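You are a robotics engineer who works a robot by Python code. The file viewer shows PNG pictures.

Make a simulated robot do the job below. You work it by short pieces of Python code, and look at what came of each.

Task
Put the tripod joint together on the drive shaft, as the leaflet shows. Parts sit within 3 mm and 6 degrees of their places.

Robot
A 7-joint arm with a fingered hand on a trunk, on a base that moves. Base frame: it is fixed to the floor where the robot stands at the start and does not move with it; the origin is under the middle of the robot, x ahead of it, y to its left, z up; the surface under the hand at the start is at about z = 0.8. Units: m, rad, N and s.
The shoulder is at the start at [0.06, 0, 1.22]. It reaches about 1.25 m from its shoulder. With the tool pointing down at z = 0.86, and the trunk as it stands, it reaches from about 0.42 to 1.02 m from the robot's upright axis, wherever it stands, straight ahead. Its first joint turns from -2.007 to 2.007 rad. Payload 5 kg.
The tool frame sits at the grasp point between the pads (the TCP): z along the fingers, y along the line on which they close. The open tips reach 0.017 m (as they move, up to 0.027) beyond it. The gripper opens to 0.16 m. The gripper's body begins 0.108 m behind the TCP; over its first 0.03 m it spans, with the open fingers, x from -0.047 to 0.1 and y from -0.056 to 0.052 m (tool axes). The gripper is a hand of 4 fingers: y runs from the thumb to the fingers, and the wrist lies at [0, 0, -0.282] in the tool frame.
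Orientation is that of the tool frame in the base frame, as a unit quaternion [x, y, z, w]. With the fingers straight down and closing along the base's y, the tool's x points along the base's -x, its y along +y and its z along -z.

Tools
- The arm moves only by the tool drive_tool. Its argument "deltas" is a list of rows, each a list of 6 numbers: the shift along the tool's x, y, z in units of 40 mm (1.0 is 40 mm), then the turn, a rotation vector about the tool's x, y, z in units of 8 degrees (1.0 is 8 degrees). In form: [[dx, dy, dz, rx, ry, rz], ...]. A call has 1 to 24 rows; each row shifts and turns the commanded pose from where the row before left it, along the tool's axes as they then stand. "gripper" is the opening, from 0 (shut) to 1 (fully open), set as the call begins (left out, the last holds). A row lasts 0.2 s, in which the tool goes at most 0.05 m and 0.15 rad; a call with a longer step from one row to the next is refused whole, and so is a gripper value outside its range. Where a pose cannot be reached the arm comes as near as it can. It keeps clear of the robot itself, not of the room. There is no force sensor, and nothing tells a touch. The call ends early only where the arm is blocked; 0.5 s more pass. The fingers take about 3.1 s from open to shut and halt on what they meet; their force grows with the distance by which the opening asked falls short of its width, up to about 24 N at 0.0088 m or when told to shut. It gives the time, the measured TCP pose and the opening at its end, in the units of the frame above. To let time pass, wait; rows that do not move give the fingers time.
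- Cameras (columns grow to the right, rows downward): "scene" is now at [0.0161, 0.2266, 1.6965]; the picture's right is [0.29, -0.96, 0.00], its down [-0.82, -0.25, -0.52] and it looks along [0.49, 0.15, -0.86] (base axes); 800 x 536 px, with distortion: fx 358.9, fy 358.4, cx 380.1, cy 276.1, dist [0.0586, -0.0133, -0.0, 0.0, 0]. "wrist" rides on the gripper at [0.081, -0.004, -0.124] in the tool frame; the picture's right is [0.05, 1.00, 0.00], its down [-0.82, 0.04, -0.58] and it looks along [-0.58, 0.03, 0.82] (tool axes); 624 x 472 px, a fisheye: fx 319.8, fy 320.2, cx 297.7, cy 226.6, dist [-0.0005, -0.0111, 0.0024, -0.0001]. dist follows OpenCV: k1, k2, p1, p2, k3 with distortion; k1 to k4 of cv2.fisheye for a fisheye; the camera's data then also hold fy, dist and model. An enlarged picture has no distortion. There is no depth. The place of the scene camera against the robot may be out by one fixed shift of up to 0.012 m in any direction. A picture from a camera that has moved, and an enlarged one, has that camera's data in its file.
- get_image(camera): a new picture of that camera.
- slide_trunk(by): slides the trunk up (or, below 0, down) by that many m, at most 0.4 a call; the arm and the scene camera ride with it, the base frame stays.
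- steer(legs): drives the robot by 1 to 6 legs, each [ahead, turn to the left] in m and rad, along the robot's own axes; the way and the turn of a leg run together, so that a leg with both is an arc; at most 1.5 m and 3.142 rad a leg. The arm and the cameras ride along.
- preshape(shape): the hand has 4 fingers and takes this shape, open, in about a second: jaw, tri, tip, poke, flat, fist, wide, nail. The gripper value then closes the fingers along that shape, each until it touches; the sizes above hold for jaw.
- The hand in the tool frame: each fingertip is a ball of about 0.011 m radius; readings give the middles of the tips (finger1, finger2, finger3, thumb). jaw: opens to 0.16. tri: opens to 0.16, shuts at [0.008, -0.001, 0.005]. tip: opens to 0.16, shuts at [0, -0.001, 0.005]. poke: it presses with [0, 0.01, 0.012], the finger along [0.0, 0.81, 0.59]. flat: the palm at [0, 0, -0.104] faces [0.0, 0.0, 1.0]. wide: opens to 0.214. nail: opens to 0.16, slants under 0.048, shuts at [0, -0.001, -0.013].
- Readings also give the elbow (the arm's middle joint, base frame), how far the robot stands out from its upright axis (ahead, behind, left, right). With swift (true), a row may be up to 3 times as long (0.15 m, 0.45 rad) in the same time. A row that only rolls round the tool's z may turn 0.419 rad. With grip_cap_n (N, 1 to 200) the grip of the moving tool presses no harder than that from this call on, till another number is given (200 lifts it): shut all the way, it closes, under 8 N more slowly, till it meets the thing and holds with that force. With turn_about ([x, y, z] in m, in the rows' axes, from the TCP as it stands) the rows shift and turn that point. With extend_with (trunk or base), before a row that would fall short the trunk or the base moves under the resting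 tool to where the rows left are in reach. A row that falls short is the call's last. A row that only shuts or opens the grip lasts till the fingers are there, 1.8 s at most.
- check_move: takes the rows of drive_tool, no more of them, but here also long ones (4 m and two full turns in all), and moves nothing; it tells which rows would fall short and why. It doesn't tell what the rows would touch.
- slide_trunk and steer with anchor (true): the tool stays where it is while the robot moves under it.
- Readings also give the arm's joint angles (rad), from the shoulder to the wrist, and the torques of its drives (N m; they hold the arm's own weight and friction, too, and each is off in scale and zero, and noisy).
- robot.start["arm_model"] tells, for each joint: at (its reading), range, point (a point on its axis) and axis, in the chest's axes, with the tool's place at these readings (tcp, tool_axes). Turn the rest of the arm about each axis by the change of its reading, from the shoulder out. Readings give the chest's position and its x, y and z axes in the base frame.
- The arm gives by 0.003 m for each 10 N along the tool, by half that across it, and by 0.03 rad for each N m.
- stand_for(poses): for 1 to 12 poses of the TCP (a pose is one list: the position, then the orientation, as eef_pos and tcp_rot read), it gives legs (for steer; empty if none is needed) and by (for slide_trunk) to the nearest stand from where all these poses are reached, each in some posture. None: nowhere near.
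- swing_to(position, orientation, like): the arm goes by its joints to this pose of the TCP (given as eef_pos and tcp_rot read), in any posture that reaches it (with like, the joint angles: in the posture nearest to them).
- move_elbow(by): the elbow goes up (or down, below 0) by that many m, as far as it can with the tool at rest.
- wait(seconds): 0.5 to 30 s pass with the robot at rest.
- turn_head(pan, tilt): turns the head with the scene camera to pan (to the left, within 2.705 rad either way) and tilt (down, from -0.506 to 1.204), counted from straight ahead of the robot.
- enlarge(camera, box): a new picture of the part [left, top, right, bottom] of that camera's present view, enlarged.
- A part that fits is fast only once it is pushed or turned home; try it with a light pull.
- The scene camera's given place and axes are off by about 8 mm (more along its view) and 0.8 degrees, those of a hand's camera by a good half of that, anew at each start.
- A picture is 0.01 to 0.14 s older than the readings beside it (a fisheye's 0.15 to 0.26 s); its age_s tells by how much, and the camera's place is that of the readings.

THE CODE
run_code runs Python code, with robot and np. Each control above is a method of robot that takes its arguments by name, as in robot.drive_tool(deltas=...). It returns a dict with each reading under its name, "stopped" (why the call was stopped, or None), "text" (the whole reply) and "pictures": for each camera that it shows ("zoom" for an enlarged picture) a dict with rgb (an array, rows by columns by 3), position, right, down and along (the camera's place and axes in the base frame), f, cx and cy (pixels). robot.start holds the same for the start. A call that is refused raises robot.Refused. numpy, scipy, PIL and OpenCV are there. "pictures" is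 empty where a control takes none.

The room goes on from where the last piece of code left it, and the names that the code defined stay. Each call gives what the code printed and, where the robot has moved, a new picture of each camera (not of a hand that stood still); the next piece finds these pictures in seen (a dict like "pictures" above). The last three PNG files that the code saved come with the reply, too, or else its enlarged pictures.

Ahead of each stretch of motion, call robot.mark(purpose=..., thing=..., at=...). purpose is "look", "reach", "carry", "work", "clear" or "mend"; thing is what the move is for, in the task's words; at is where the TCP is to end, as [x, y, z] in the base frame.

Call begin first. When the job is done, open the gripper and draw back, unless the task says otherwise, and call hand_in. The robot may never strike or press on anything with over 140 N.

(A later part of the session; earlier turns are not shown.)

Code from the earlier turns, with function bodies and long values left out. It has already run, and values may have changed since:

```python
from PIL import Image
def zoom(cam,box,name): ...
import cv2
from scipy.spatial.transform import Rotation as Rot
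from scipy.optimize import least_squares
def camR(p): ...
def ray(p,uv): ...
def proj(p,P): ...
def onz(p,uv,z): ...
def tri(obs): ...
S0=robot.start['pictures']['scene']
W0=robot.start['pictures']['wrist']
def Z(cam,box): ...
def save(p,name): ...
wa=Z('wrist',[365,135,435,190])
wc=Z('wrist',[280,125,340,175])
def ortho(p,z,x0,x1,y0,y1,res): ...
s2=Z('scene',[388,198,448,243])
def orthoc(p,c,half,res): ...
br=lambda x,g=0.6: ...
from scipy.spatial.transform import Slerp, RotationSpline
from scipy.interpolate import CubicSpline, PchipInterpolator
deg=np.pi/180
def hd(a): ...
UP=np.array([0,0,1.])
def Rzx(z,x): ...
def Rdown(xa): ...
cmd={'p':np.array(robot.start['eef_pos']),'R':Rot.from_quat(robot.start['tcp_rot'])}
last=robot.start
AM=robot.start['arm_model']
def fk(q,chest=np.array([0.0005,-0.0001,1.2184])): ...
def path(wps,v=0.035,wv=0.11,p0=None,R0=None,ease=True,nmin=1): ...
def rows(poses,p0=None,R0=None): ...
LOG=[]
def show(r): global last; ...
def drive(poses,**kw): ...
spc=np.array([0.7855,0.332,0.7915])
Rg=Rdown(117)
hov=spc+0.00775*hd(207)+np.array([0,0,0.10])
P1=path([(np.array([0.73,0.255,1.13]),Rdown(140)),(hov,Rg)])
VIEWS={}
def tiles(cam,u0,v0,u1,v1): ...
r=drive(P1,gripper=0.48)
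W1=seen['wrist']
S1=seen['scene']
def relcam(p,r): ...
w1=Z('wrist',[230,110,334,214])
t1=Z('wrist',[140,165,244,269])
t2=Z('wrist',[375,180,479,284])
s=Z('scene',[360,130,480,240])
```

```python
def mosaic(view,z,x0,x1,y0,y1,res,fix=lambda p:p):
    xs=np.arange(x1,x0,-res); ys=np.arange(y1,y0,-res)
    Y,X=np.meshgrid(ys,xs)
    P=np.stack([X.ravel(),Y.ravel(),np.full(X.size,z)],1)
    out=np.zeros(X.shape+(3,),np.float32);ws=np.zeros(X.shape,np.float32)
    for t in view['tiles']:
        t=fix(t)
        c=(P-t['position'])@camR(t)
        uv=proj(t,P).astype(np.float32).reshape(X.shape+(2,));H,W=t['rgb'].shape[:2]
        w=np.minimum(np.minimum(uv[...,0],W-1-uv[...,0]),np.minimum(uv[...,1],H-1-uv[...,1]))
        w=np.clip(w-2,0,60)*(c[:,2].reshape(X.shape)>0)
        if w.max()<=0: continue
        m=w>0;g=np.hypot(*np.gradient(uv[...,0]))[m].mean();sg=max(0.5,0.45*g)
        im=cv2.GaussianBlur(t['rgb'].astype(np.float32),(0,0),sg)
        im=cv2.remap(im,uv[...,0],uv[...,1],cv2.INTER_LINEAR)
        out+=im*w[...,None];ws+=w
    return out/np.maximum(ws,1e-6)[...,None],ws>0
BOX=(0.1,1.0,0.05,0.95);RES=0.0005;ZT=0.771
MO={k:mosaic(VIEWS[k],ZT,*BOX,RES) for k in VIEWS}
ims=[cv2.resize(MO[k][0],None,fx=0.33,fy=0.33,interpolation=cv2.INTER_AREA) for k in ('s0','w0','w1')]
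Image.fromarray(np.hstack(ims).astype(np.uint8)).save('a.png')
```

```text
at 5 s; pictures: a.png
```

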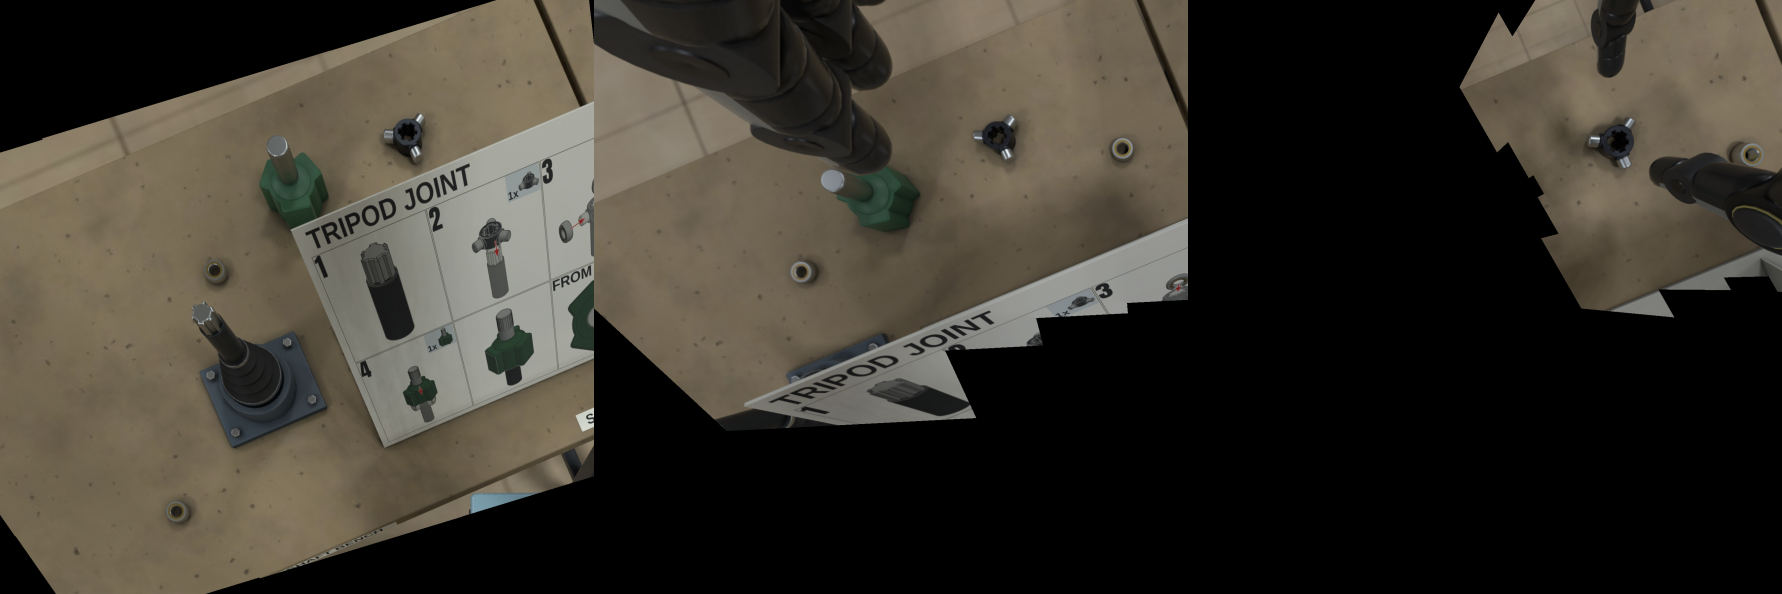

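```python
from scipy import ndimage as ndi
from scipy.spatial import cKDTree
CAL={'wrist':np.zeros(6),'scene':np.zeros(6)}
def camname(p): return 'scene' if p['position'][2]>1.55 else 'wrist'
def fixc(p,c=None):
    if p.get('fixed'): return p
    if c is None: c=CAL[camname(p)]
    R=camR(p);U,_,Vt=np.linalg.svd(R);R=U@Vt
    q=dict(p);q['position']=np.array(p['position'])+R@c[:3];R2=R@Rot.from_rotvec(c[3:]).as_matrix()
    q['right'],q['down'],q['along']=R2.T;q['fixed']=True
    return q
def spots(key,fix=fixc,thr=0.035):
    view=VIEWS[key]
    im,m=mosaic(view,ZT,*BOX,RES,fix)
    g=np.log(im.mean(2)+8)
    r,gg,b=[cv2.GaussianBlur(im[...,i],(0,0),2)+1 for i in range(3)]
    tab=m&(r/gg>1.05)&(r/gg<1.28)&(gg/b>1.12)&(gg/b<1.5)&(gg>40)
    tab=ndi.binary_erosion(tab,iterations=14)
    d=cv2.GaussianBlur(g,(0,0),7)-cv2.GaussianBlur(g,(0,0),2.2)
    mx=(d==ndi.maximum_filter(d,13))&(d>thr)&tab
    out=[];f=fix(view['full'])
    for i,j in zip(*np.nonzero(mx)):
        if i<3 or j<3 or i>d.shape[0]-4 or j>d.shape[1]-4: continue
        H=np.array([[d[i+1,j]-2*d[i,j]+d[i-1,j],(d[i+1,j+1]-d[i+1,j-1]-d[i-1,j+1]+d[i-1,j-1])/4],[0,d[i,j+1]-2*d[i,j]+d[i,j-1]]]);H[1,0]=H[0,1]
        ev=np.linalg.eigvalsh(-H)
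        if ev[0]<0.3*ev[1]: continue
        o=-np.linalg.solve(H,[(d[i+1,j]-d[i-1,j])/2,(d[i,j+1]-d[i,j-1])/2])
        P=np.array([BOX[1]-(i+o[0])*RES,BOX[3]-(j+o[1])*RES,ZT])
        c=(P-f['position'])@camR(f);out.append(np.r_[c/np.linalg.norm(c),d[i,j]])
    view['spots']=np.array(out);return len(out)
def spotxy(key,f=None,z=None):
    f=f or fixc(VIEWS[key]['full']);d=VIEWS[key]['spots'][:,:3]@camR(f).T
    return (f['position']+d*(((z or ZT)-f['position'][2])/d[:,2])[:,None])[:,:2]
def match(A,B,R=0.02,tol=0.0012):
    tb=cKDTree(B);pr=[(i,j) for i,l in enumerate(tb.query_ball_point(A,R)) for j in l]
    if len(pr)<4: return []
    D=np.array([B[j]-A[i] for i,j in pr]);td=cKDTree(D)
    k=np.argmax([len(l) for l in td.query_ball_point(D,0.002)]);sel=[pr[a] for a in td.query_ball_point(D[k],0.002)]
    A1=np.c_[A,np.ones(len(A))]
    for t in (0.0025,0.002,0.0015,tol,tol):
        if len(sel)<4: return []
        I,J=np.array(sel).T
        M=np.linalg.lstsq(A1[I],B[J],rcond=None)[0]
        dd,jj=tb.query(A1@M);sel=[(i,jj[i]) for i in range(len(A)) if dd[i]<t]
    return sel
for k in VIEWS: print(k,spots(k))
ks=list(VIEWS)
for a in range(len(ks)):
    for b in range(a+1,len(ks)):
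        A,B=spotxy(ks[a]),spotxy(ks[b]);m=match(A,B)
        if m:
            I,J=np.array(m).T;print(ks[a],ks[b],len(m),(B[J]-A[I]).mean(0)*1e3,(B[J]-A[I]).std(0)*1e3)
```

```text
s0 142
w0 100
w1 38
s1 61
s0 w0 50 [4.7518 4.6912] [1.2275 1.3402]
s0 s1 56 [-0.2471 -0.0866] [0.1803 0.112 ]
w0 w1 6 [ -3.5511 -20.0427] [4.7627 3.5353]
w0 s1 37 [-4.9359 -3.5701] [1.3942 2.2665]
at 5 s; pictures: none, as the robot has not moved
```

```python
print(tri([(wa,(302,356)),(w1,(354,352))]), tri([(wc,(303,322)),(W1,(192,298))]))
ZT=0.80
for k in VIEWS: print(k,spots(k))
for a in range(len(ks)):
    for b in range(a+1,len(ks)):
        A,B=spotxy(ks[a]),spotxy(ks[b]);m=match(A,B,R=0.035)
        if m:
            I,J=np.array(m).T;print(ks[a],ks[b],len(m),(B[J]-A[I]).mean(0)*1e3,(B[J]-A[I]).std(0)*1e3)
```

```text
(array([0.7746, 0.321 , 0.8215]), [0.0013379550778433228, 0.0013379550778432011]) (array([0.7606, 0.1469, 0.8108]), [0.0011051554051081558, 0.0011051554051079847])
s0 142
w0 101
w1 45
s1 67
s0 w0 45 [18.1079 -8.4437] [1.6247 1.6598]
s0 w1 23 [17.5202 -9.1873] [1.1721 1.0269]
s0 s1 56 [-0.226 -0.077] [0.1794 0.1092]
w0 w1 38 [ 1.7952 -1.111 ] [1.0797 0.4501]
w0 s1 40 [-18.2325   8.0866] [1.5825 1.4777]
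w1 s1 20 [-17.8179   9.0066] [1.222  1.0457]
at 5 s; pictures: none, as the robot has not moved
```

```python
DV={}   # per-view small pose corrections
EXTRA=[]  # (key, bearing in camera axes, point in nominal-camera frame, sigma) for fingertips
def ba(keys,R=0.035,sv=(0.0003,0.0007),verbose=True):
    global ZT
    XY={k:spotxy(k) for k in keys}
    par={}
    def find(a):
        while par.setdefault(a,a)!=a: a=par[a]
        return a
    for a in range(len(keys)):
        for b in range(a+1,len(keys)):
            m=match(XY[keys[a]],XY[keys[b]],R=R)
            if len(m)>=9:
                for i,j in m: par[find((keys[a],i))]=find((keys[b],int(j)))
    tr={}
    for n in list(par): tr.setdefault(find(n),[]).append(n)
    tr=[t for t in tr.values() if len(t)==len({k for k,_ in t})>1]
    obs={k:([],[]) for k in keys}
    for n,t in enumerate(tr):
        for k,i in t: obs[k][0].append(n);obs[k][1].append(i)
    def cams(x):
        out={}
        for n,k in enumerate(keys):
            c=(x[0:6] if k[0]=='w' else x[6:12])+x[13+6*n:19+6*n]
            out[k]=fixc(VIEWS[k]['full'],c)
        return out
    def res(x,ret=False):
        C=cams(x);S=np.zeros((len(tr),2));Wt=np.zeros(len(tr));pts={}
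        for k in keys:
            n,i=obs[k]
            if not n: continue
            p=spotxy(k,C[k],x[12])[i];d=np.linalg.norm(np.c_[p,np.full(len(p),x[12])]-C[k]['position'],axis=1)
            h=C[k]['position'][2]-x[12]
            sg=np.hypot(0.00012,d*d/h*0.00015);pts[k]=(p,sg)
            np.add.at(S,n,p/sg[:,None]**2);np.add.at(Wt,n,1/sg**2)
        M=S/Wt[:,None]
        rr={k:(pts[k][0]-M[obs[k][0]]) for k in pts}
        if ret: return rr
        r=np.concatenate([(rr[k]/pts[k][1][:,None]).ravel() for k in pts])
        r=r/np.sqrt(np.sqrt(1+(r/1.5)**2))
        ex=[]
        for bear,Pc,sg in EXTRA:
            q=Rot.from_rotvec(x[3:6]).inv().apply(Pc-x[:3]);ex.append(np.cross(bear,q)/sg)
        pri=[x[:3]/0.003,x[3:6]/0.005,x[6:9]/0.009,x[9:12]/0.009]
        for n,k in enumerate(keys):
            f=1 if k[0]=='w' else 0.3
            pri+=[x[13+6*n:16+6*n]/(sv[0]*f),x[16+6*n:19+6*n]/(sv[1]*f)]
        return np.concatenate([r]+ex+pri)
    x0=np.r_[CAL['wrist'],CAL['scene'],ZT,np.zeros(6*len(keys))]
    s=least_squares(res,x0,x_scale=0.001)
    x=s.x;sd=np.sqrt(np.diag(np.linalg.inv(s.jac.T@s.jac)))
    CAL['wrist']=x[:6].copy();CAL['scene']=x[6:12].copy();ZT=float(x[12])
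    rr=res(x,True)
    for n,k in enumerate(keys):
        DV[k]=x[13+6*n:19+6*n].copy()
        if verbose and k in rr: print(k,len(rr[k]),'rms mm %.3f'%(1e3*np.sqrt((rr[k]**2).mean())),'dv',DV[k]*1e3)
    print('wrist',x[:6]*1e3,'sd',sd[:6]*1e3);print('scene',x[6:12]*1e3,'sd',sd[6:12]*1e3);print('ZT',ZT,sd[12])
ba(ks)
for k in VIEWS: spots(k)
ba(ks,R=0.008)
```

```text
s0 63 rms mm 0.089 dv [-0.012   0.0021  0.0036 -0.0786  0.0109  0.0039]
w0 65 rms mm 0.064 dv [-0.0405  0.0182  0.0072 -0.2167  0.2392  1.3789]
w1 38 rms mm 0.055 dv [-0.0108 -0.0333 -0.0237  0.2884 -0.1724 -1.3813]
s1 56 rms mm 0.080 dv [ 0.0115 -0.0028 -0.0027  0.0795 -0.003   0.0001]
wrist [-5.1225 -1.5128 -1.6452  3.6693  3.4074 -0.1276] sd [1.2816 1.7782 2.355  0.5909 2.1906 3.0606]
scene [-5.853  -6.271   8.6343  1.7746 14.4255  7.2445] sd [2.9816 2.1806 2.8997 0.8305 2.0659 3.1889]
ZT 0.7971187098937528 0.0029190012627845117
s0 79 rms mm 0.080 dv [-0.0121  0.0029  0.0037 -0.0787  0.0103  0.0074]
w0 82 rms mm 0.057 dv [-0.0404  0.0187  0.0071 -0.1896  0.2582  1.3696]
w1 38 rms mm 0.054 dv [-0.0112 -0.0336 -0.0234  0.2622 -0.1913 -1.3719]
s1 56 rms mm 0.079 dv [ 0.0115 -0.0035 -0.0029  0.0796 -0.0025 -0.0035]
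wrist [-5.1613 -1.4939 -1.6275  3.7141  3.4155 -0.1193] sd [1.2748 1.7721 2.3532 0.5723 2.1889 3.06  ]
scene [-5.8924 -6.3609  8.6465  1.6852 14.4751  7.2841] sd [2.9684 2.1502 2.8917 0.7737 2.0529 3.1873]
ZT 0.7971264099012364 0.0029178314207634116
at 5 s; pictures: none, as the robot has not moved
```

```python
print(W1['position'],w1['position'],W1['right'],w1['right'],W1['along'],w1['along'])
def circ(c,n,r,k=72,a0=0,a1=360,e=None):
    n=np.array(n,float);n/=np.linalg.norm(n)
    if e is None: e=np.cross(n,[0.3,0.5,0.81])
    e=np.array(e,float);e=e-n*(e@n);e/=np.linalg.norm(e);f=np.cross(n,e)
    a=np.linspace(a0,a1,k)*deg
    return np.array(c)+r*(np.outer(np.cos(a),e)+np.outer(np.sin(a),f))
def ball(p,c,r):
    d=np.array(c)-p['position'];L=np.linalg.norm(d)
    return circ(np.array(c)-d/L*r*r/L,d,r*np.sqrt(1-(r/L)**2))
def draw(p,curves,g=0.6,col=(255,0,0),im=None,pts=False):
    im=br(p['rgb'],g).copy() if im is None else im
    for c in curves:
        uv=proj(p,c)
        if pts:
            for a in uv: cv2.circle(im,tuple(int(round(v*16)) for v in a),16,col,-1,cv2.LINE_AA,4)
        else: cv2.polylines(im,[np.round(uv*16).astype(np.int32)],False,col,1,cv2.LINE_AA,4)
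    return im
# nominal mount (camera in tool frame)
rc=[relcam(W0,robot.start),relcam(W1,last)]
MT=np.array([0.0812,-0.004,-0.1239]);MR=Rot.from_matrix([a[1] for a in rc]).mean()
def toolpose(p):
    R=Rot.from_matrix(camR(p))*MR.inv();return np.array(p['position'])-R.apply(MT),R
tp,tR=toolpose(t1);print(tp,last['eef_pos'],fk(last['joint angles'])[0])
tips=[tp+tR.apply(t) for t in last['fingertips']]
t3=Z('wrist',[505,165,609,269])
ims=[]
for t in (t1,t2,t3):
    f=fixc(t);im=draw(f,[ball(f,c,0.011) for c in tips]);ims.append(draw(t,[ball(t,c,0.011) for c in tips],col=(0,255,0),im=im))
Image.fromarray(np.hstack(ims)).save('a.png')
f=fixc(s);Image.fromarray(draw(f,[ball(f,c,0.011) for c in tips])).save('b.png')
```

```text
[0.7373 0.4006 1.0153] [0.7373 0.4006 1.0153] [ 0.867   0.4983 -0.0012] [ 0.867   0.4983 -0.0012] [ 0.2878 -0.5029 -0.815 ] [ 0.2878 -0.5029 -0.815 ]
[0.7776 0.3297 0.8916] [0.7783, 0.3299, 0.8906] [0.7786 0.3297 0.8908]
at 5 s; pictures: a.png, b.png
```

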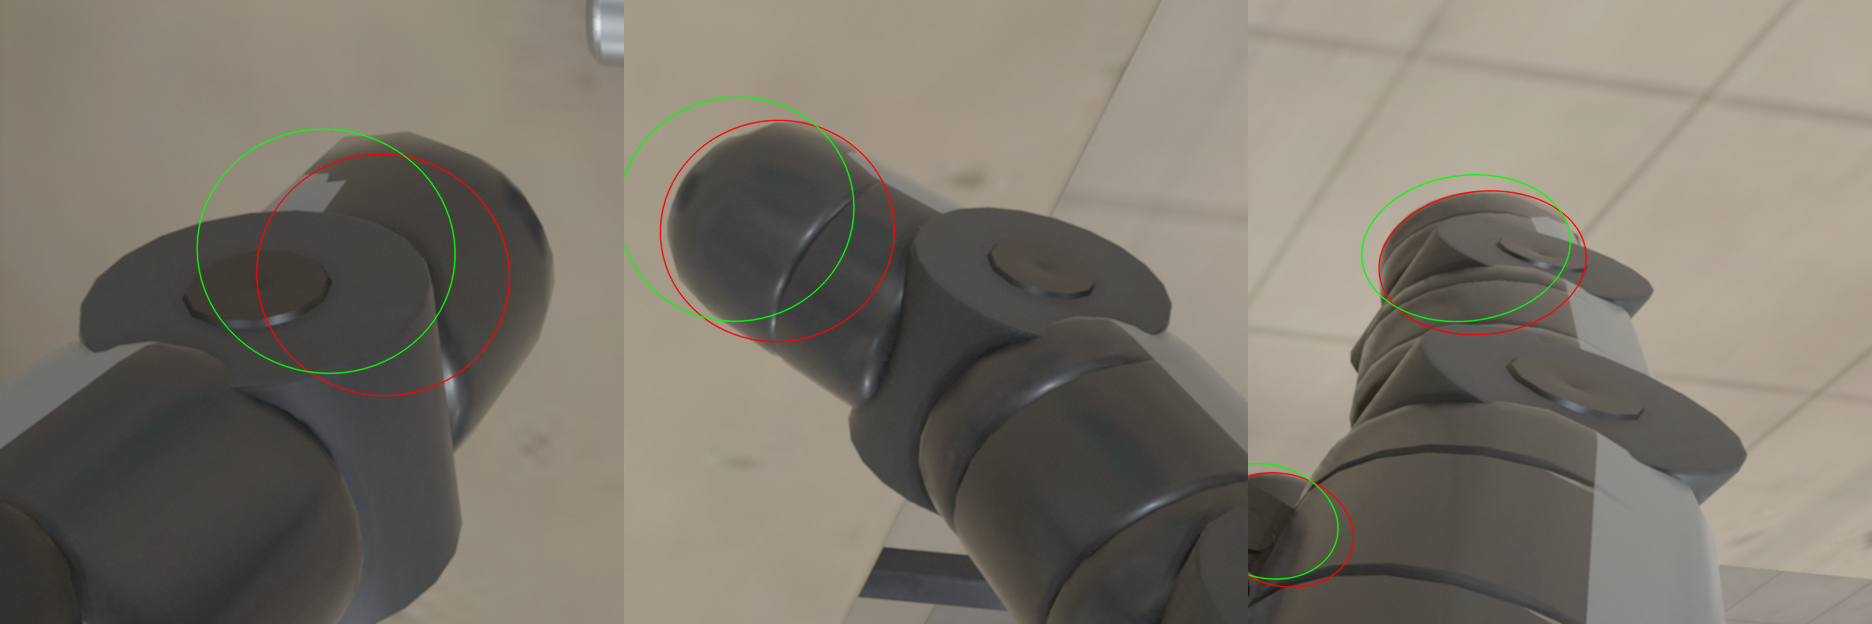

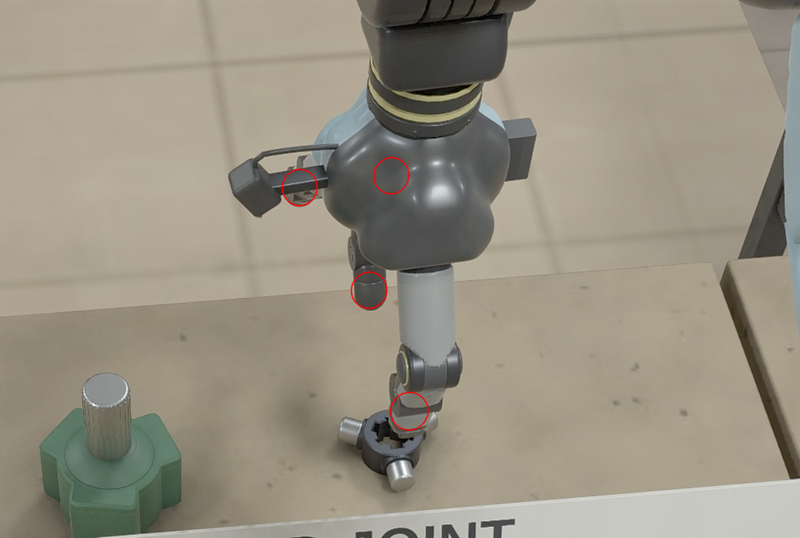

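```python
def seg(a,b,k=8,t0=0.12,t1=0.88):
    t=np.linspace(t0,t1,k)[:,None];return np.array(a)*(1-t)+np.array(b)*t
def cylsil(cam,a,b,r,k=10):
    a=np.array(a);b=np.array(b);n=(b-a)/np.linalg.norm(b-a);d=cam-a;d=d-n*(d@n);L=np.linalg.norm(d)
    if L<=r*1.01: L=r*1.01
    e=d/np.linalg.norm(d);f=np.cross(n,e);c=r/L;s=np.sqrt(1-c*c)
    return [seg(a+r*(c*e+sg*s*f),b+r*(c*e+sg*s*f),k,0,1) for sg in(1,-1)]
def arc(cam,c,n,r,a0,a1,k=30):
    """arc of a circle; angle 0 = the side toward the camera"""
    return circ(c,n,r,k,a0,a1,e=cam-np.array(c))
def prep(p,sg=1.2):
    return cv2.GaussianBlur(np.sqrt(p['rgb'].astype(np.float32)+4)*16,(0,0),sg)
def edgefit(model,x0,views,steps=(14,8,5,3,3),scale=None,prior=None,thr=1.0,mask=None,verbose=True):
    x=np.array(x0,float);G=[prep(v) for v in views]
    def pr(x,v):
        cs=model(x,v);uv=[proj(v,c) for c in cs]
        return uv
    for k in steps:
        T=[]
        for vi,(v,g) in enumerate(zip(views,G)):
            uv=pr(x,v);U=np.vstack(uv);t=np.vstack([np.gradient(u,axis=0) for u in uv]);t/=np.linalg.norm(t,axis=1,keepdims=True)+1e-9
            n=np.c_[-t[:,1],t[:,0]];s=np.arange(-k-1,k+1.01,0.5);prof=0
            for o in(-2,-1,0,1,2):
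                Q=(U[:,None]+n[:,None]*s[None,:,None]+o*t[:,None]).astype(np.float32)
                prof=prof+cv2.remap(g,Q[...,0],Q[...,1],cv2.INTER_LINEAR,borderMode=cv2.BORDER_REPLICATE)/5
            d=np.linalg.norm(prof[:,2:]-prof[:,:-2],axis=2);ss=s[1:-1]
            dw=d*np.exp(-0.5*(ss/(1.2*k))**2);j=np.argmax(dw[:,1:-1],1)+1;i=np.arange(len(U))
            a,b,c=d[i,j-1],d[i,j],d[i,j+1];den=a-2*b+c
            off=ss[j]+0.5*np.clip(0.5*(a-c)/np.where(den<-1e-6,den,-1e9),-1,1)
            H,W=g.shape[:2]
            ok=(b>thr)&(b>=a*0.98)&(b>=c*0.98)&(U[:,0]>3)&(U[:,0]<W-4)&(U[:,1]>3)&(U[:,1]<H-4)
            if mask is not None: ok&=mask(v,U)
            T.append((U+n*off[:,None],n,ok))
        def res(x):
            r=np.concatenate([((np.vstack(pr(x,v))-tg)*n).sum(1)[ok] for v,(tg,n,ok) in zip(views,T)])
            c=max(0.8,k/4);r=r/np.sqrt(np.sqrt(1+(r/c)**2)) if k>5 else np.sign(r)*c*np.sqrt(np.log1p((r/c)**2))
            return np.r_[r,prior(x)] if prior else r
        s=least_squares(res,x,x_scale=scale if scale is not None else 0.001,max_nfev=30);x=s.x
    r=[((np.vstack(pr(x,v))-tg)*n).sum(1)[ok] for v,(tg,n,ok) in zip(views,T)]
    if verbose: print('fit:',[(len(a),len(t[2]),round(float(np.median(abs(a))),2)) for a,t in zip(r,T)])
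    edgefit.T=T
    try: edgefit.sd=np.sqrt(np.diag(np.linalg.inv(s.jac.T@s.jac)))
    except: edgefit.sd=None
    return x
def fv(p,key=None):
    return fixc(p,CAL[camname(p)]+(DV[key] if key in DV else 0))
def notchpoly(ro,ri,ww,wn,rn=None):
    segs=[]
    for i in range(6):
        w=(ww if i%2==0 else wn)/2;e=hd(60*i);f=hd(60*i+90);x0=np.sqrt(ri*ri-w*w);o=ro if (i%2==0 or rn is None) else rn
        segs+=[seg(x0*e-w*f,o*e-w*f,4,0.25,0.75),seg(o*e-w*f,o*e+w*f,7 if i%2==0 else 4,0.2,0.8),seg(o*e+w*f,x0*e+w*f,4,0.25,0.75)]
        w2=(wn if i%2==0 else ww)/2
        segs.append(circ([0,0,0],UP,ri,5,60*i+np.arcsin(w/ri)/deg+5,60*i+60-np.arcsin(w2/ri)/deg-5,e=[1,0,0]))
    return segs
# spider frame: origin = middle of the top face, x along a pin
def spider_curves(c,R,D,v,spl=True,hub=True,pins=(0,1,2)):
    Rh,hp,rp,Lp,ro,ri,ww,wn=D;cam=v['position'];n=R.apply(UP);out=[]
    if hub: out.append(arc(cam,c-n*0.0006,n,Rh,100,260,50))
    for i in pins:
        e=R.apply(hd(120*i));a=c-n*hp
        out+=cylsil(cam,a+e*(Lp-0.0085),a+e*(Lp-0.002),rp,8)
        fac=e@(cam-a-e*Lp)
        if fac<0.012: out.append(arc(cam,a+e*Lp,e,rp-0.001,-50,50,14))
        else: out.append(arc(cam,a+e*Lp,e,rp-0.001,130,230,14))
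    if spl: out+=[c+R.apply(s) for s in notchpoly(ro,ri,ww,wn)]
    return out
V=[fv(w1,'w1'),fv(wa,'w0'),fv(s2,'s0')]
c0,_=tri([(V[0],(354,352)),(V[1],(302,356))]);print(c0,_)
D0=np.array([0.0185,0.0105,0.008,0.0345,0.0138,0.0105,0.0085,0.0055])
m=lambda x,v:spider_curves(x[:3],Rot.from_rotvec([0,0,x[3]]),x[4:],v)
x0=np.r_[c0,207*deg,D0]
Image.fromarray(draw(V[0],m(x0,V[0]))).save('b.png')
x=edgefit(m,x0,V,scale=np.r_[[.001]*3,0.05,[.001]*8]);print(x[:3],x[3]/deg,x[4:]*1e3,edgefit.sd*1e3)
Image.fromarray(np.hstack([draw(v,m(x,v))[:538] for v in V])).save('a.png')
```

```text
[0.771  0.3194 0.8181] [0.00021692551994607009, 0.00021692551994622082]
fit: [(190, 251, 0.31), (212, 251, 0.38), (214, 251, 0.41)]
[0.7713 0.3186 0.818 ] 205.44590091283254 [19.7804 10.0529  7.9525 34.5439 13.2685 10.807   7.8369  4.6658] [0.0169 0.0152 0.0425 0.5987 0.0291 0.0588 0.0177 0.0363 0.0228 0.0262 0.0566 0.0598]
at 5 s; pictures: b.png
```

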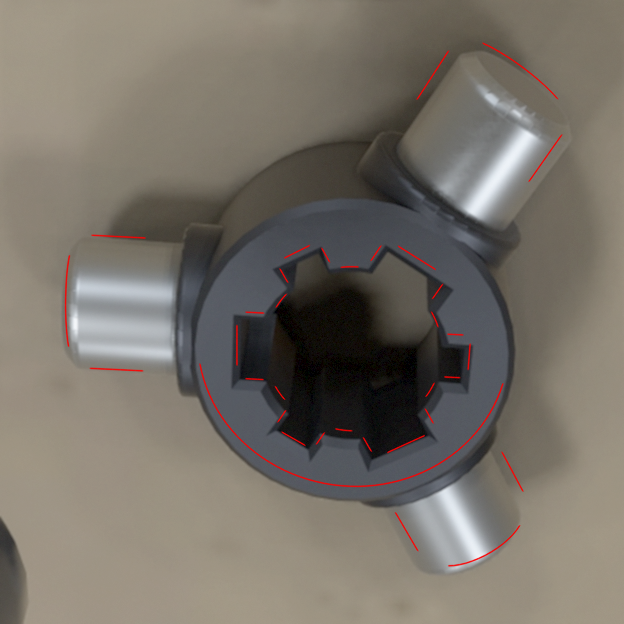

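```python
def spline_edges(c,R,v,ro,ri,ww,wn,ch):
    """inner spline of the spider: true wall = (ro,ri,ww,wn), chamfer ch at the top"""
    lo=notchpoly(ro,ri,ww,wn);hi=notchpoly(ro+ch,ri+ch,ww+2*ch,wn+2*ch);out=[]
    cl=R.inv().apply(v['position']-c);cl/=np.linalg.norm(cl)
    for a,b in zip(lo,hi):
        t=a[-1]-a[0];nn=np.cross(UP,t);nn/=np.linalg.norm(nn)   # toward the void
        vis=(nn+UP)@cl/np.sqrt(2)
        out.append(c+R.apply(a-UP*ch if vis>0.05 else b))
    return out
def spider_curves(c,R,D,v,spl=True,hub=True,pins=(0,1,2)):
    Rh,hp,rp,Lp,ro,ri,ww,wn,ch=D;cam=v['position'];n=R.apply(UP);out=[]
    if hub: out.append(arc(cam,c-n*0.0006,n,Rh,100,260,50))
    for i in pins:
        e=R.apply(hd(120*i));a=c-n*hp
        out+=cylsil(cam,a+e*(Lp-0.0085),a+e*(Lp-0.002),rp,8)
        out.append(arc(cam,a+e*Lp,e,rp-0.001,-50,50,14) if e@(cam-a-e*Lp)<0 else arc(cam,a+e*Lp,e,rp-0.001,130,230,14))
    if spl: out+=spline_edges(c,R,v,ro,ri,ww,wn,ch)
    return out
x0=np.r_[x,0.0007]
x=edgefit(m,x0,V,steps=(6,4,3,3),scale=np.r_[[.001]*3,0.05,[.001]*9]);print(x[:3],x[3]/deg,x[4:]*1e3,edgefit.sd*1e3)
Image.fromarray(draw(V[0],m(x,V[0]),g=0.5)).resize((936,936),Image.BICUBIC).save('d.png')
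Image.fromarray(np.hstack([draw(V[1],m(x,V[1]))[150:500,130:480],draw(V[2],m(x,V[2]))[90:440,230:580]])).resize((1400,700),Image.BICUBIC).save('e.png')
```

```text
fit: [(205, 251, 0.28), (205, 251, 0.43), (221, 251, 0.37)]
[0.7713 0.3186 0.8185] 205.45595354192378 [19.4893 10.6165  7.9577 34.5893 13.2671 10.8025  7.828   4.6595  0.596 ] [0.0161 0.015  0.1281 0.5943 0.0601 0.1341 0.0174 0.0335 0.022  0.0251 0.0568 0.0598 0.1315]
at 5 s; pictures: d.png, e.png
```

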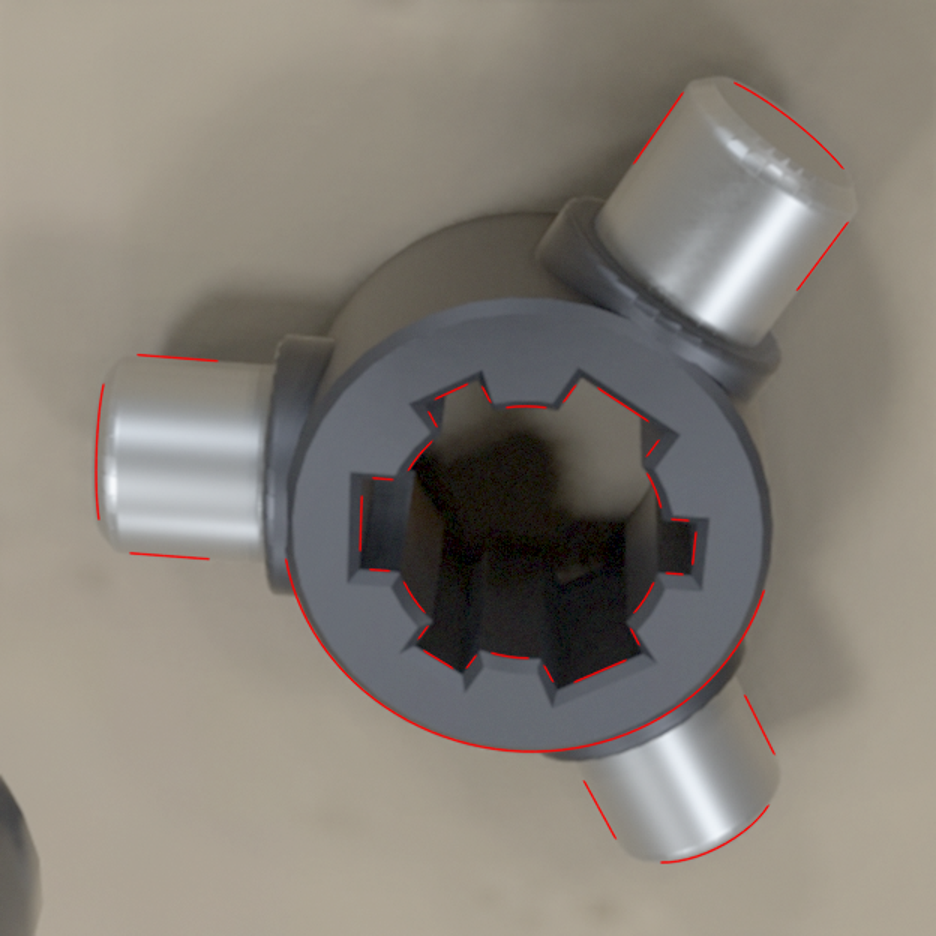

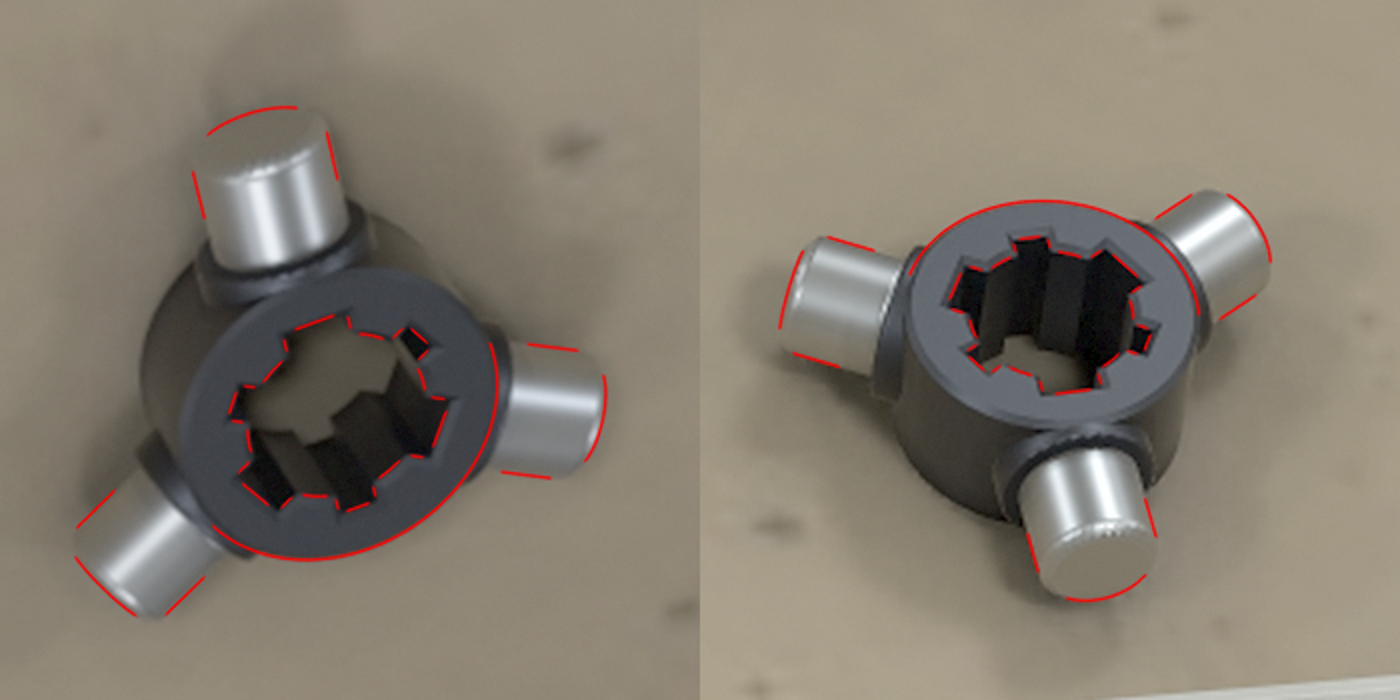

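```python
SPD=x[4:].copy();spc=x[:3].copy();spa=x[3]/deg
g=spc+0.00755*hd(spa);g[2]=ZT+0.019
Rg=Rdown(spa-90)
robot.mark(purpose='reach',thing='spider',at=[float(a) for a in g])
gc=g-np.array([-0.0003,0.0007,0])
r=drive(path([(gc,Rg)],v=0.02))
def now(r=None):
    p=robot.get_image(camera='wrist')['pictures']['wrist'];tp,tR=toolpose(p)
    print(' cam-derived tcp',tp,'err mm',(tp-cmd['p'])*1e3,'rot err',(tR*cmd['R'].inv()).as_rotvec()/deg)
    return p,tp,tR
W2,tp,tR=now()
print('target',g)
uv=proj(fixc(W2),spc-UP*0.01)[0];print(uv)
def zat(cam,P,half,full=None):
    full=full or robot.get_image(camera=cam)['pictures'][cam]
    u,v=proj(fixc(full),P)[0];hx,hy=(half,half) if cam=='wrist' else (half,half*0.67)
    H,W=full['rgb'].shape[:2]
    return Z(cam,[int(max(0,u-hx)),int(max(0,v-hy)),int(min(W,u+hx)),int(min(H,v+hy))])
w2=zat('wrist',spc-UP*0.01,90,W2)
f=fixc(w2);Image.fromarray(draw(f,m(x,f))).save('a.png')
```

```text
t 6.4 stopped None pos [0.7629 0.3156 0.8185] err mm [-1.9165  0.9581  2.3736] rot err deg [-0.0612 -0.0969 -0.0379] open 0.0777
 tips [[0.0301, 0.1237, -0.0149], [0.0009, 0.049, 0.0059], [-0.0298, 0.1245, -0.0143], [0.0004, -0.052, 0.0047]]
 q [-0.401, 1.04, 0.031, 1.435, -0.047, 0.667, 0.012] tau [0.83, -30.89, 2.66, -11.04, -0.43, -0.1, -0.14] elbow [0.4747, 0.1789, 1.4371] chest [0.0004, 0.0001, 1.2185]
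 cam-derived tcp [0.7629 0.3162 0.8185] err mm [-1.9462  1.5843  2.3409] rot err [-0.1089 -0.1943 -0.2092]
target [0.7645 0.3153 0.8161]
[323.6734 212.0167]
at 6 s; pictures: scene, wrist, a.png
```

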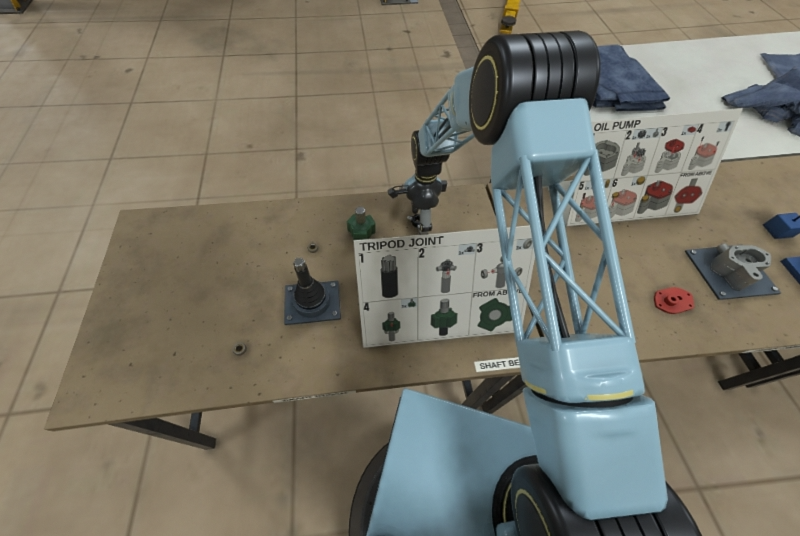

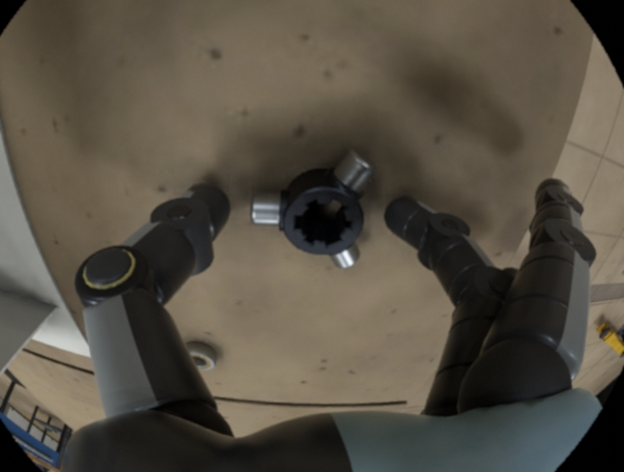

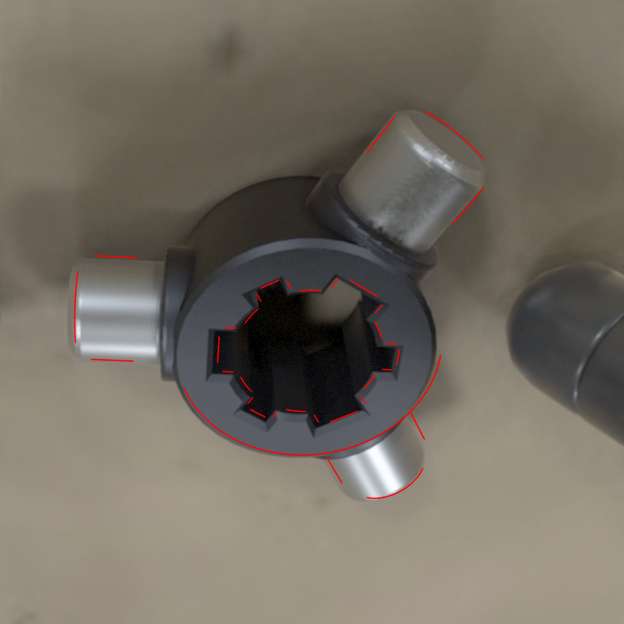

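```python
VIEWS['w2']=dict(full=W2,tiles=tiles('wrist',30,0,570,410),read=last)
spots('w2');ba(list(VIEWS),R=0.008,sv=(0.0005,0.0015))
print('fk',fk(last['joint angles'],np.array(last['chest position']))[0])
s=Z('scene',[385,180,465,234]);f=fixc(s)
tips=[tp+tR.apply(t) for t in last['fingertips']]
im=draw(f,[ball(f,c,rr) for c,rr in zip(tips,(.011,.011,.011,.013))]);Image.fromarray(im).save('f.png')
t1=Z('wrist',[160,160,264,264]);t2=Z('wrist',[355,160,459,264]);ims=[]
for t in (t1,t2):
    f=fixc(t);ims.append(draw(f,[ball(f,c,rr) for c,rr in zip(tips,(.011,.011,.011,.013))]))
Image.fromarray(np.hstack(ims)).save('g.png')
```

```text
s0 79 rms mm 0.080 dv [-0.0313 -0.0148  0.0052 -0.0925  0.0392  0.0147]
w0 83 rms mm 0.055 dv [-0.1141  0.0256  0.0423 -0.7314  1.2553  1.7433]
w1 39 rms mm 0.073 dv [-0.4093  0.0189 -0.1675 -0.0716 -0.0838 -1.4487]
s1 56 rms mm 0.081 dv [ 0.0297  0.0131 -0.003   0.0959 -0.005   0.0036]
w2 35 rms mm 0.079 dv [ 0.3871 -0.101   0.0723  1.1726 -0.9108 -0.3125]
wrist [-4.9078 -2.0522 -1.9126  4.1229  2.8986 -0.2017] sd [1.2851 1.8212 2.3677 0.8828 2.2717 3.0917]
scene [-5.6508 -6.3117  7.9351  1.4175 13.6997  7.3208] sd [2.9869 2.1746 3.0338 0.8376 2.1018 3.2147]
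ZT 0.7971865542773111 0.002923970361842783
fk [0.7648 0.3146 0.8171]
at 6 s; pictures: f.png, g.png
```

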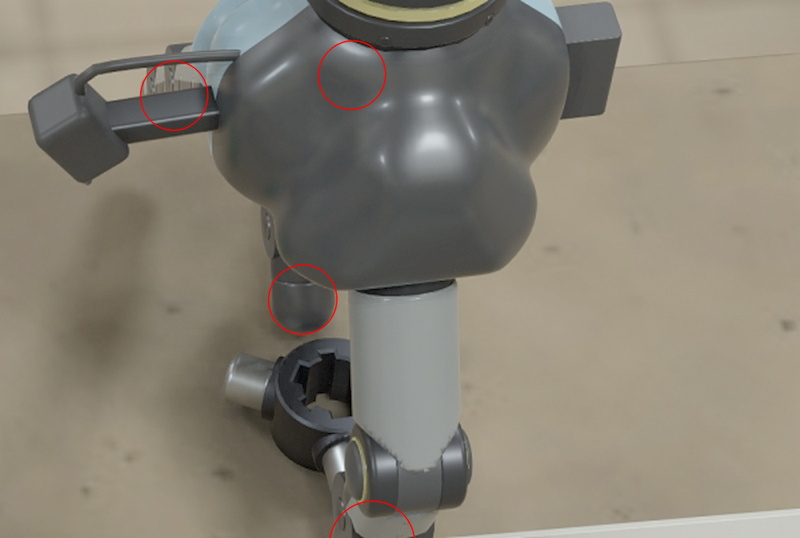

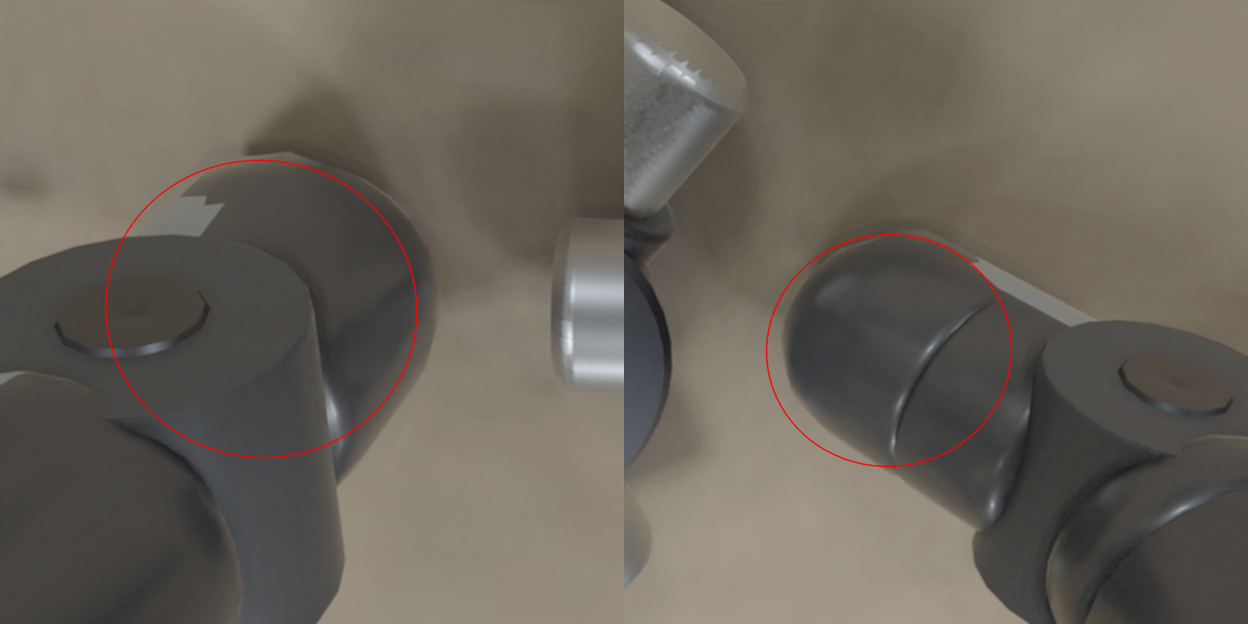

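```python
EXTRA=[]
def addtip(t,tip_tool,tipw,off,sg=0.0006):
    f=fixc(t);uv=proj(f,tipw)[0]+off
    b=np.array([(uv[0]-t['cx'])/t['f'],(uv[1]-t['cy'])/t['f'],1]);b/=np.linalg.norm(b)
    EXTRA.append((b,MR.inv().apply(np.array(tip_tool)-MT),sg))
addtip(t2,last['fingertips'][1],tips[1],(11,-1));addtip(t1,last['fingertips'][3],tips[3],(17,-4),0.0009)
t3=Z('wrist',[505,165,609,269]);f=fixc(t3);Image.fromarray(draw(f,[ball(f,tips[0],0.011)])).save('f.png')
addtip(t3,last['fingertips'][0],tips[0],(3,2))
ba(list(VIEWS),R=0.008,sv=(0.0005,0.0015))
w2=zat('wrist',spc-UP*0.01,70,W2)
V=[fv(w2,'w2'),fv(w1,'w1'),fv(wa,'w0'),fv(s2,'s0')]
x=edgefit(m,np.r_[x[:4],SPD],V,steps=(14,8,6,4,3,3),scale=np.r_[[.001]*3,0.05,[.001]*9]);print(x[:3],x[3]/deg,x[4:]*1e3)
SPD=x[4:].copy()
m6=lambda y,v:spider_curves(y[:3],Rot.from_rotvec([y[4],y[5],0])*Rot.from_rotvec([0,0,y[3]]),SPD,v)
sc6=np.r_[[.001]*3,[0.05]*3]
y=edgefit(m6,np.r_[x[:4],0,0],[fixc(w2)],steps=(14,8,6,4,3,3),scale=sc6);print(y[:3],y[3:]/deg,edgefit.sd*1e3)
print('spider in tool',tR.inv().apply(y[:3]-tp)*1e3,'pinch mid',tR.inv().apply(y[:3]+0.00755*hd(y[3]/deg)-tp)*1e3)
Image.fromarray(draw(fixc(w2),m6(y,fixc(w2)))).save('g.png')
```

```text
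s0 79 rms mm 0.080 dv [-0.0308 -0.0146  0.0038 -0.0926  0.0369  0.0118]
w0 83 rms mm 0.055 dv [-0.0144 -0.0841 -0.0309 -0.6498  1.4343  1.6962]
w1 39 rms mm 0.073 dv [-0.3759  0.0405 -0.147  -0.1077  0.0481 -1.4901]
s1 56 rms mm 0.082 dv [ 0.0299  0.0131 -0.0019  0.0958 -0.0066  0.0001]
w2 35 rms mm 0.079 dv [ 0.4341 -0.0068  0.1316  1.1425 -0.7742 -0.3497]
wrist [-6.1406 -1.8779 -2.2273  4.1402  4.459  -2.5997] sd [0.6429 0.4162 0.7613 0.8775 1.7395 2.1521]
scene [-3.2211 -5.4862  6.9585  1.3403 12.1535  4.77  ] sd [2.0017 1.1214 1.7346 0.8313 1.5058 2.206 ]
ZT 0.7975658511522339 0.0008260784595451744
fit: [(205, 251, 0.25), (206, 251, 0.26), (205, 251, 0.4), (215, 251, 0.38)]
[0.77   0.3186 0.8191] 205.624812173863 [19.4312 10.7223  7.9635 34.6613 13.2655 10.779   7.8116  4.5798  0.6624]
fit: [(213, 251, 0.26)]
[0.7695 0.3186 0.8197] [205.6726   0.2631   0.1   ] [0.0392 0.0501 0.0896 0.8747 1.6603 2.141 ]
spider in tool [-0.721   7.0379 -1.2107] pinch mid [-0.7772 -0.5118 -1.2275]
at 6 s; pictures: f.png, g.png
```

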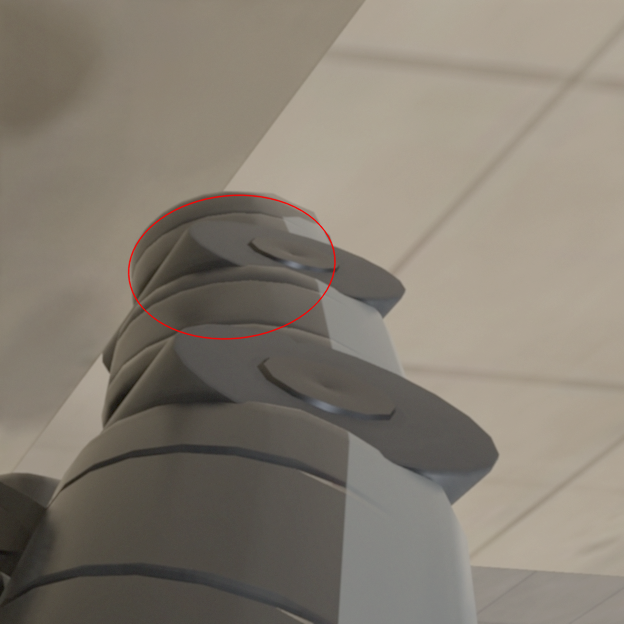

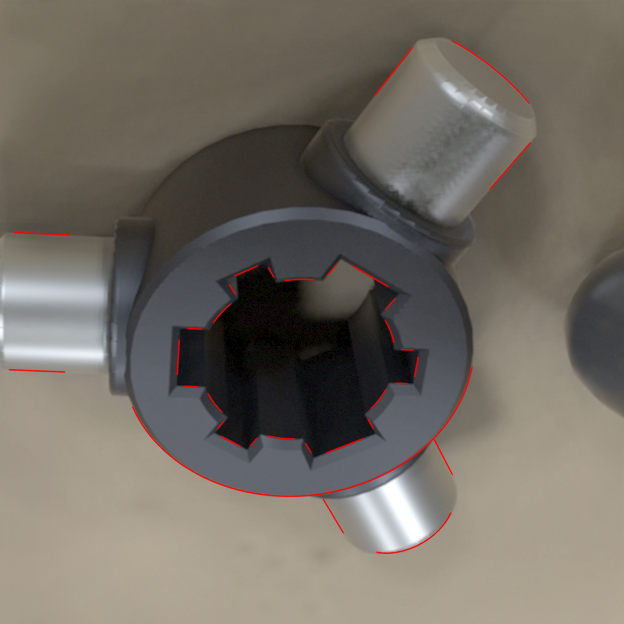

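```python
r=drive([(cmd['p']+cmd['R'].apply([-0.001,0,0.0023]),cmd['R'])],gripper=0.385)
p,tp,tR=now()
r=drive([(cmd['p'],cmd['R'])],gripper=0.0)
W3,tp,tR=now()
w3=zat('wrist',spc-UP*0.01,80,W3);f=fixc(w3)
y=edgefit(m6,y,[f],steps=(20,14,8,6,4,3,3),scale=sc6);print(y[:3],y[3:]/deg)
print('spider in tool',tR.inv().apply(y[:3]-tp)*1e3)
Image.fromarray(draw(f,m6(y,f))).save('g.png')
```

```text
t 7.1 stopped None pos [0.766  0.315  0.8181] err mm [0.7536 1.261  4.2736] rot err deg [-0.0255 -0.2549  0.0233] open 0.0706
 tips [[0.0301, 0.1237, -0.0149], [-0.0005, 0.047, 0.0065], [-0.0298, 0.1245, -0.0143], [-0.0004, -0.0468, 0.0038]]
 q [-0.4, 1.04, 0.033, 1.435, -0.047, 0.663, 0.009] tau [1.04, -27.84, 0.99, -9.49, -0.56, -0.01, -0.16] elbow [0.4762, 0.1779, 1.4363] chest [0.0001, -0.0001, 1.2185]
 cam-derived tcp [0.7651 0.3164 0.8178] err mm [-0.1847  2.627   3.9773] rot err [ 0.0697 -0.2821 -0.1289]
t 7.8 stopped None pos [0.7636 0.3145 0.819 ] err mm [-1.6464  0.761   5.1736] rot err deg [-0.0612 -0.0968  0.0233] open 0.0618
 tips [[0.0301, 0.1237, -0.0149], [-0.0001, 0.0431, 0.0057], [-0.0298, 0.1245, -0.0143], [-0.0005, -0.0435, 0.0048]]
 q [-0.4, 1.042, 0.031, 1.431, -0.047, 0.67, 0.01] tau [-0.45, -28.77, 2.52, -10.26, -0.15, -0.57, 0.16] elbow [0.4762, 0.1779, 1.4363] chest [0.0, -0.0001, 1.2185]
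 cam-derived tcp [0.7633 0.3147 0.818 ] err mm [-1.9369  0.967   4.2133] rot err [-0.0788 -0.0611 -0.188 ]
fit: [(224, 251, 0.31)]
[0.769  0.3185 0.8192] [205.6538   0.3052   0.5518]
spider in tool [ 0.9913  6.7847 -1.1916]
at 8 s; pictures: scene, wrist, g.png
```

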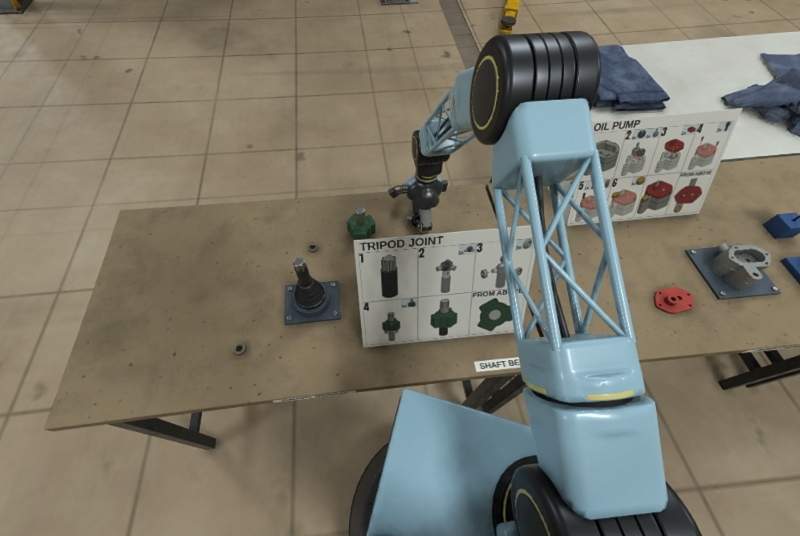

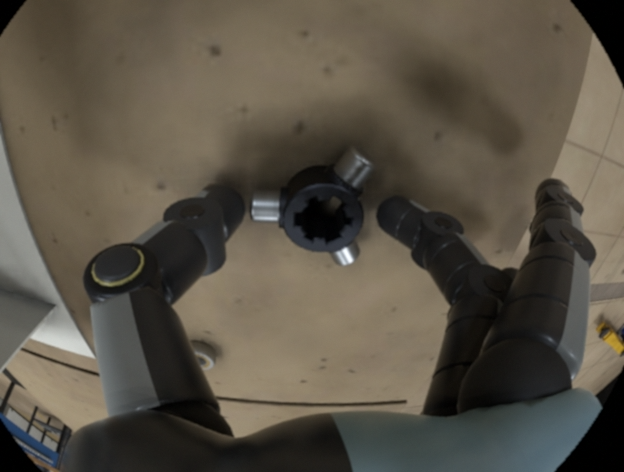

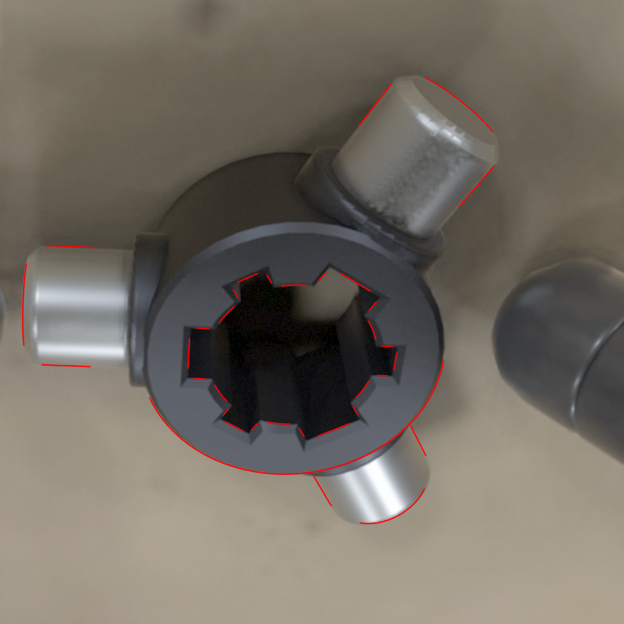

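```python
r=robot.get_image(camera='wrist');print(r['text'])
t1=Z('wrist',[170,150,274,254]);t2=Z('wrist',[345,150,449,254])
Image.fromarray(br(np.hstack([t1['rgb'],t2['rgb']]),0.5)).save('f.png')
s=Z('scene',[390,195,450,235]);Image.fromarray(br(s['rgb'])).save('g.png')
```

```text
taken
at 8 s; pictures: f.png, g.png
```

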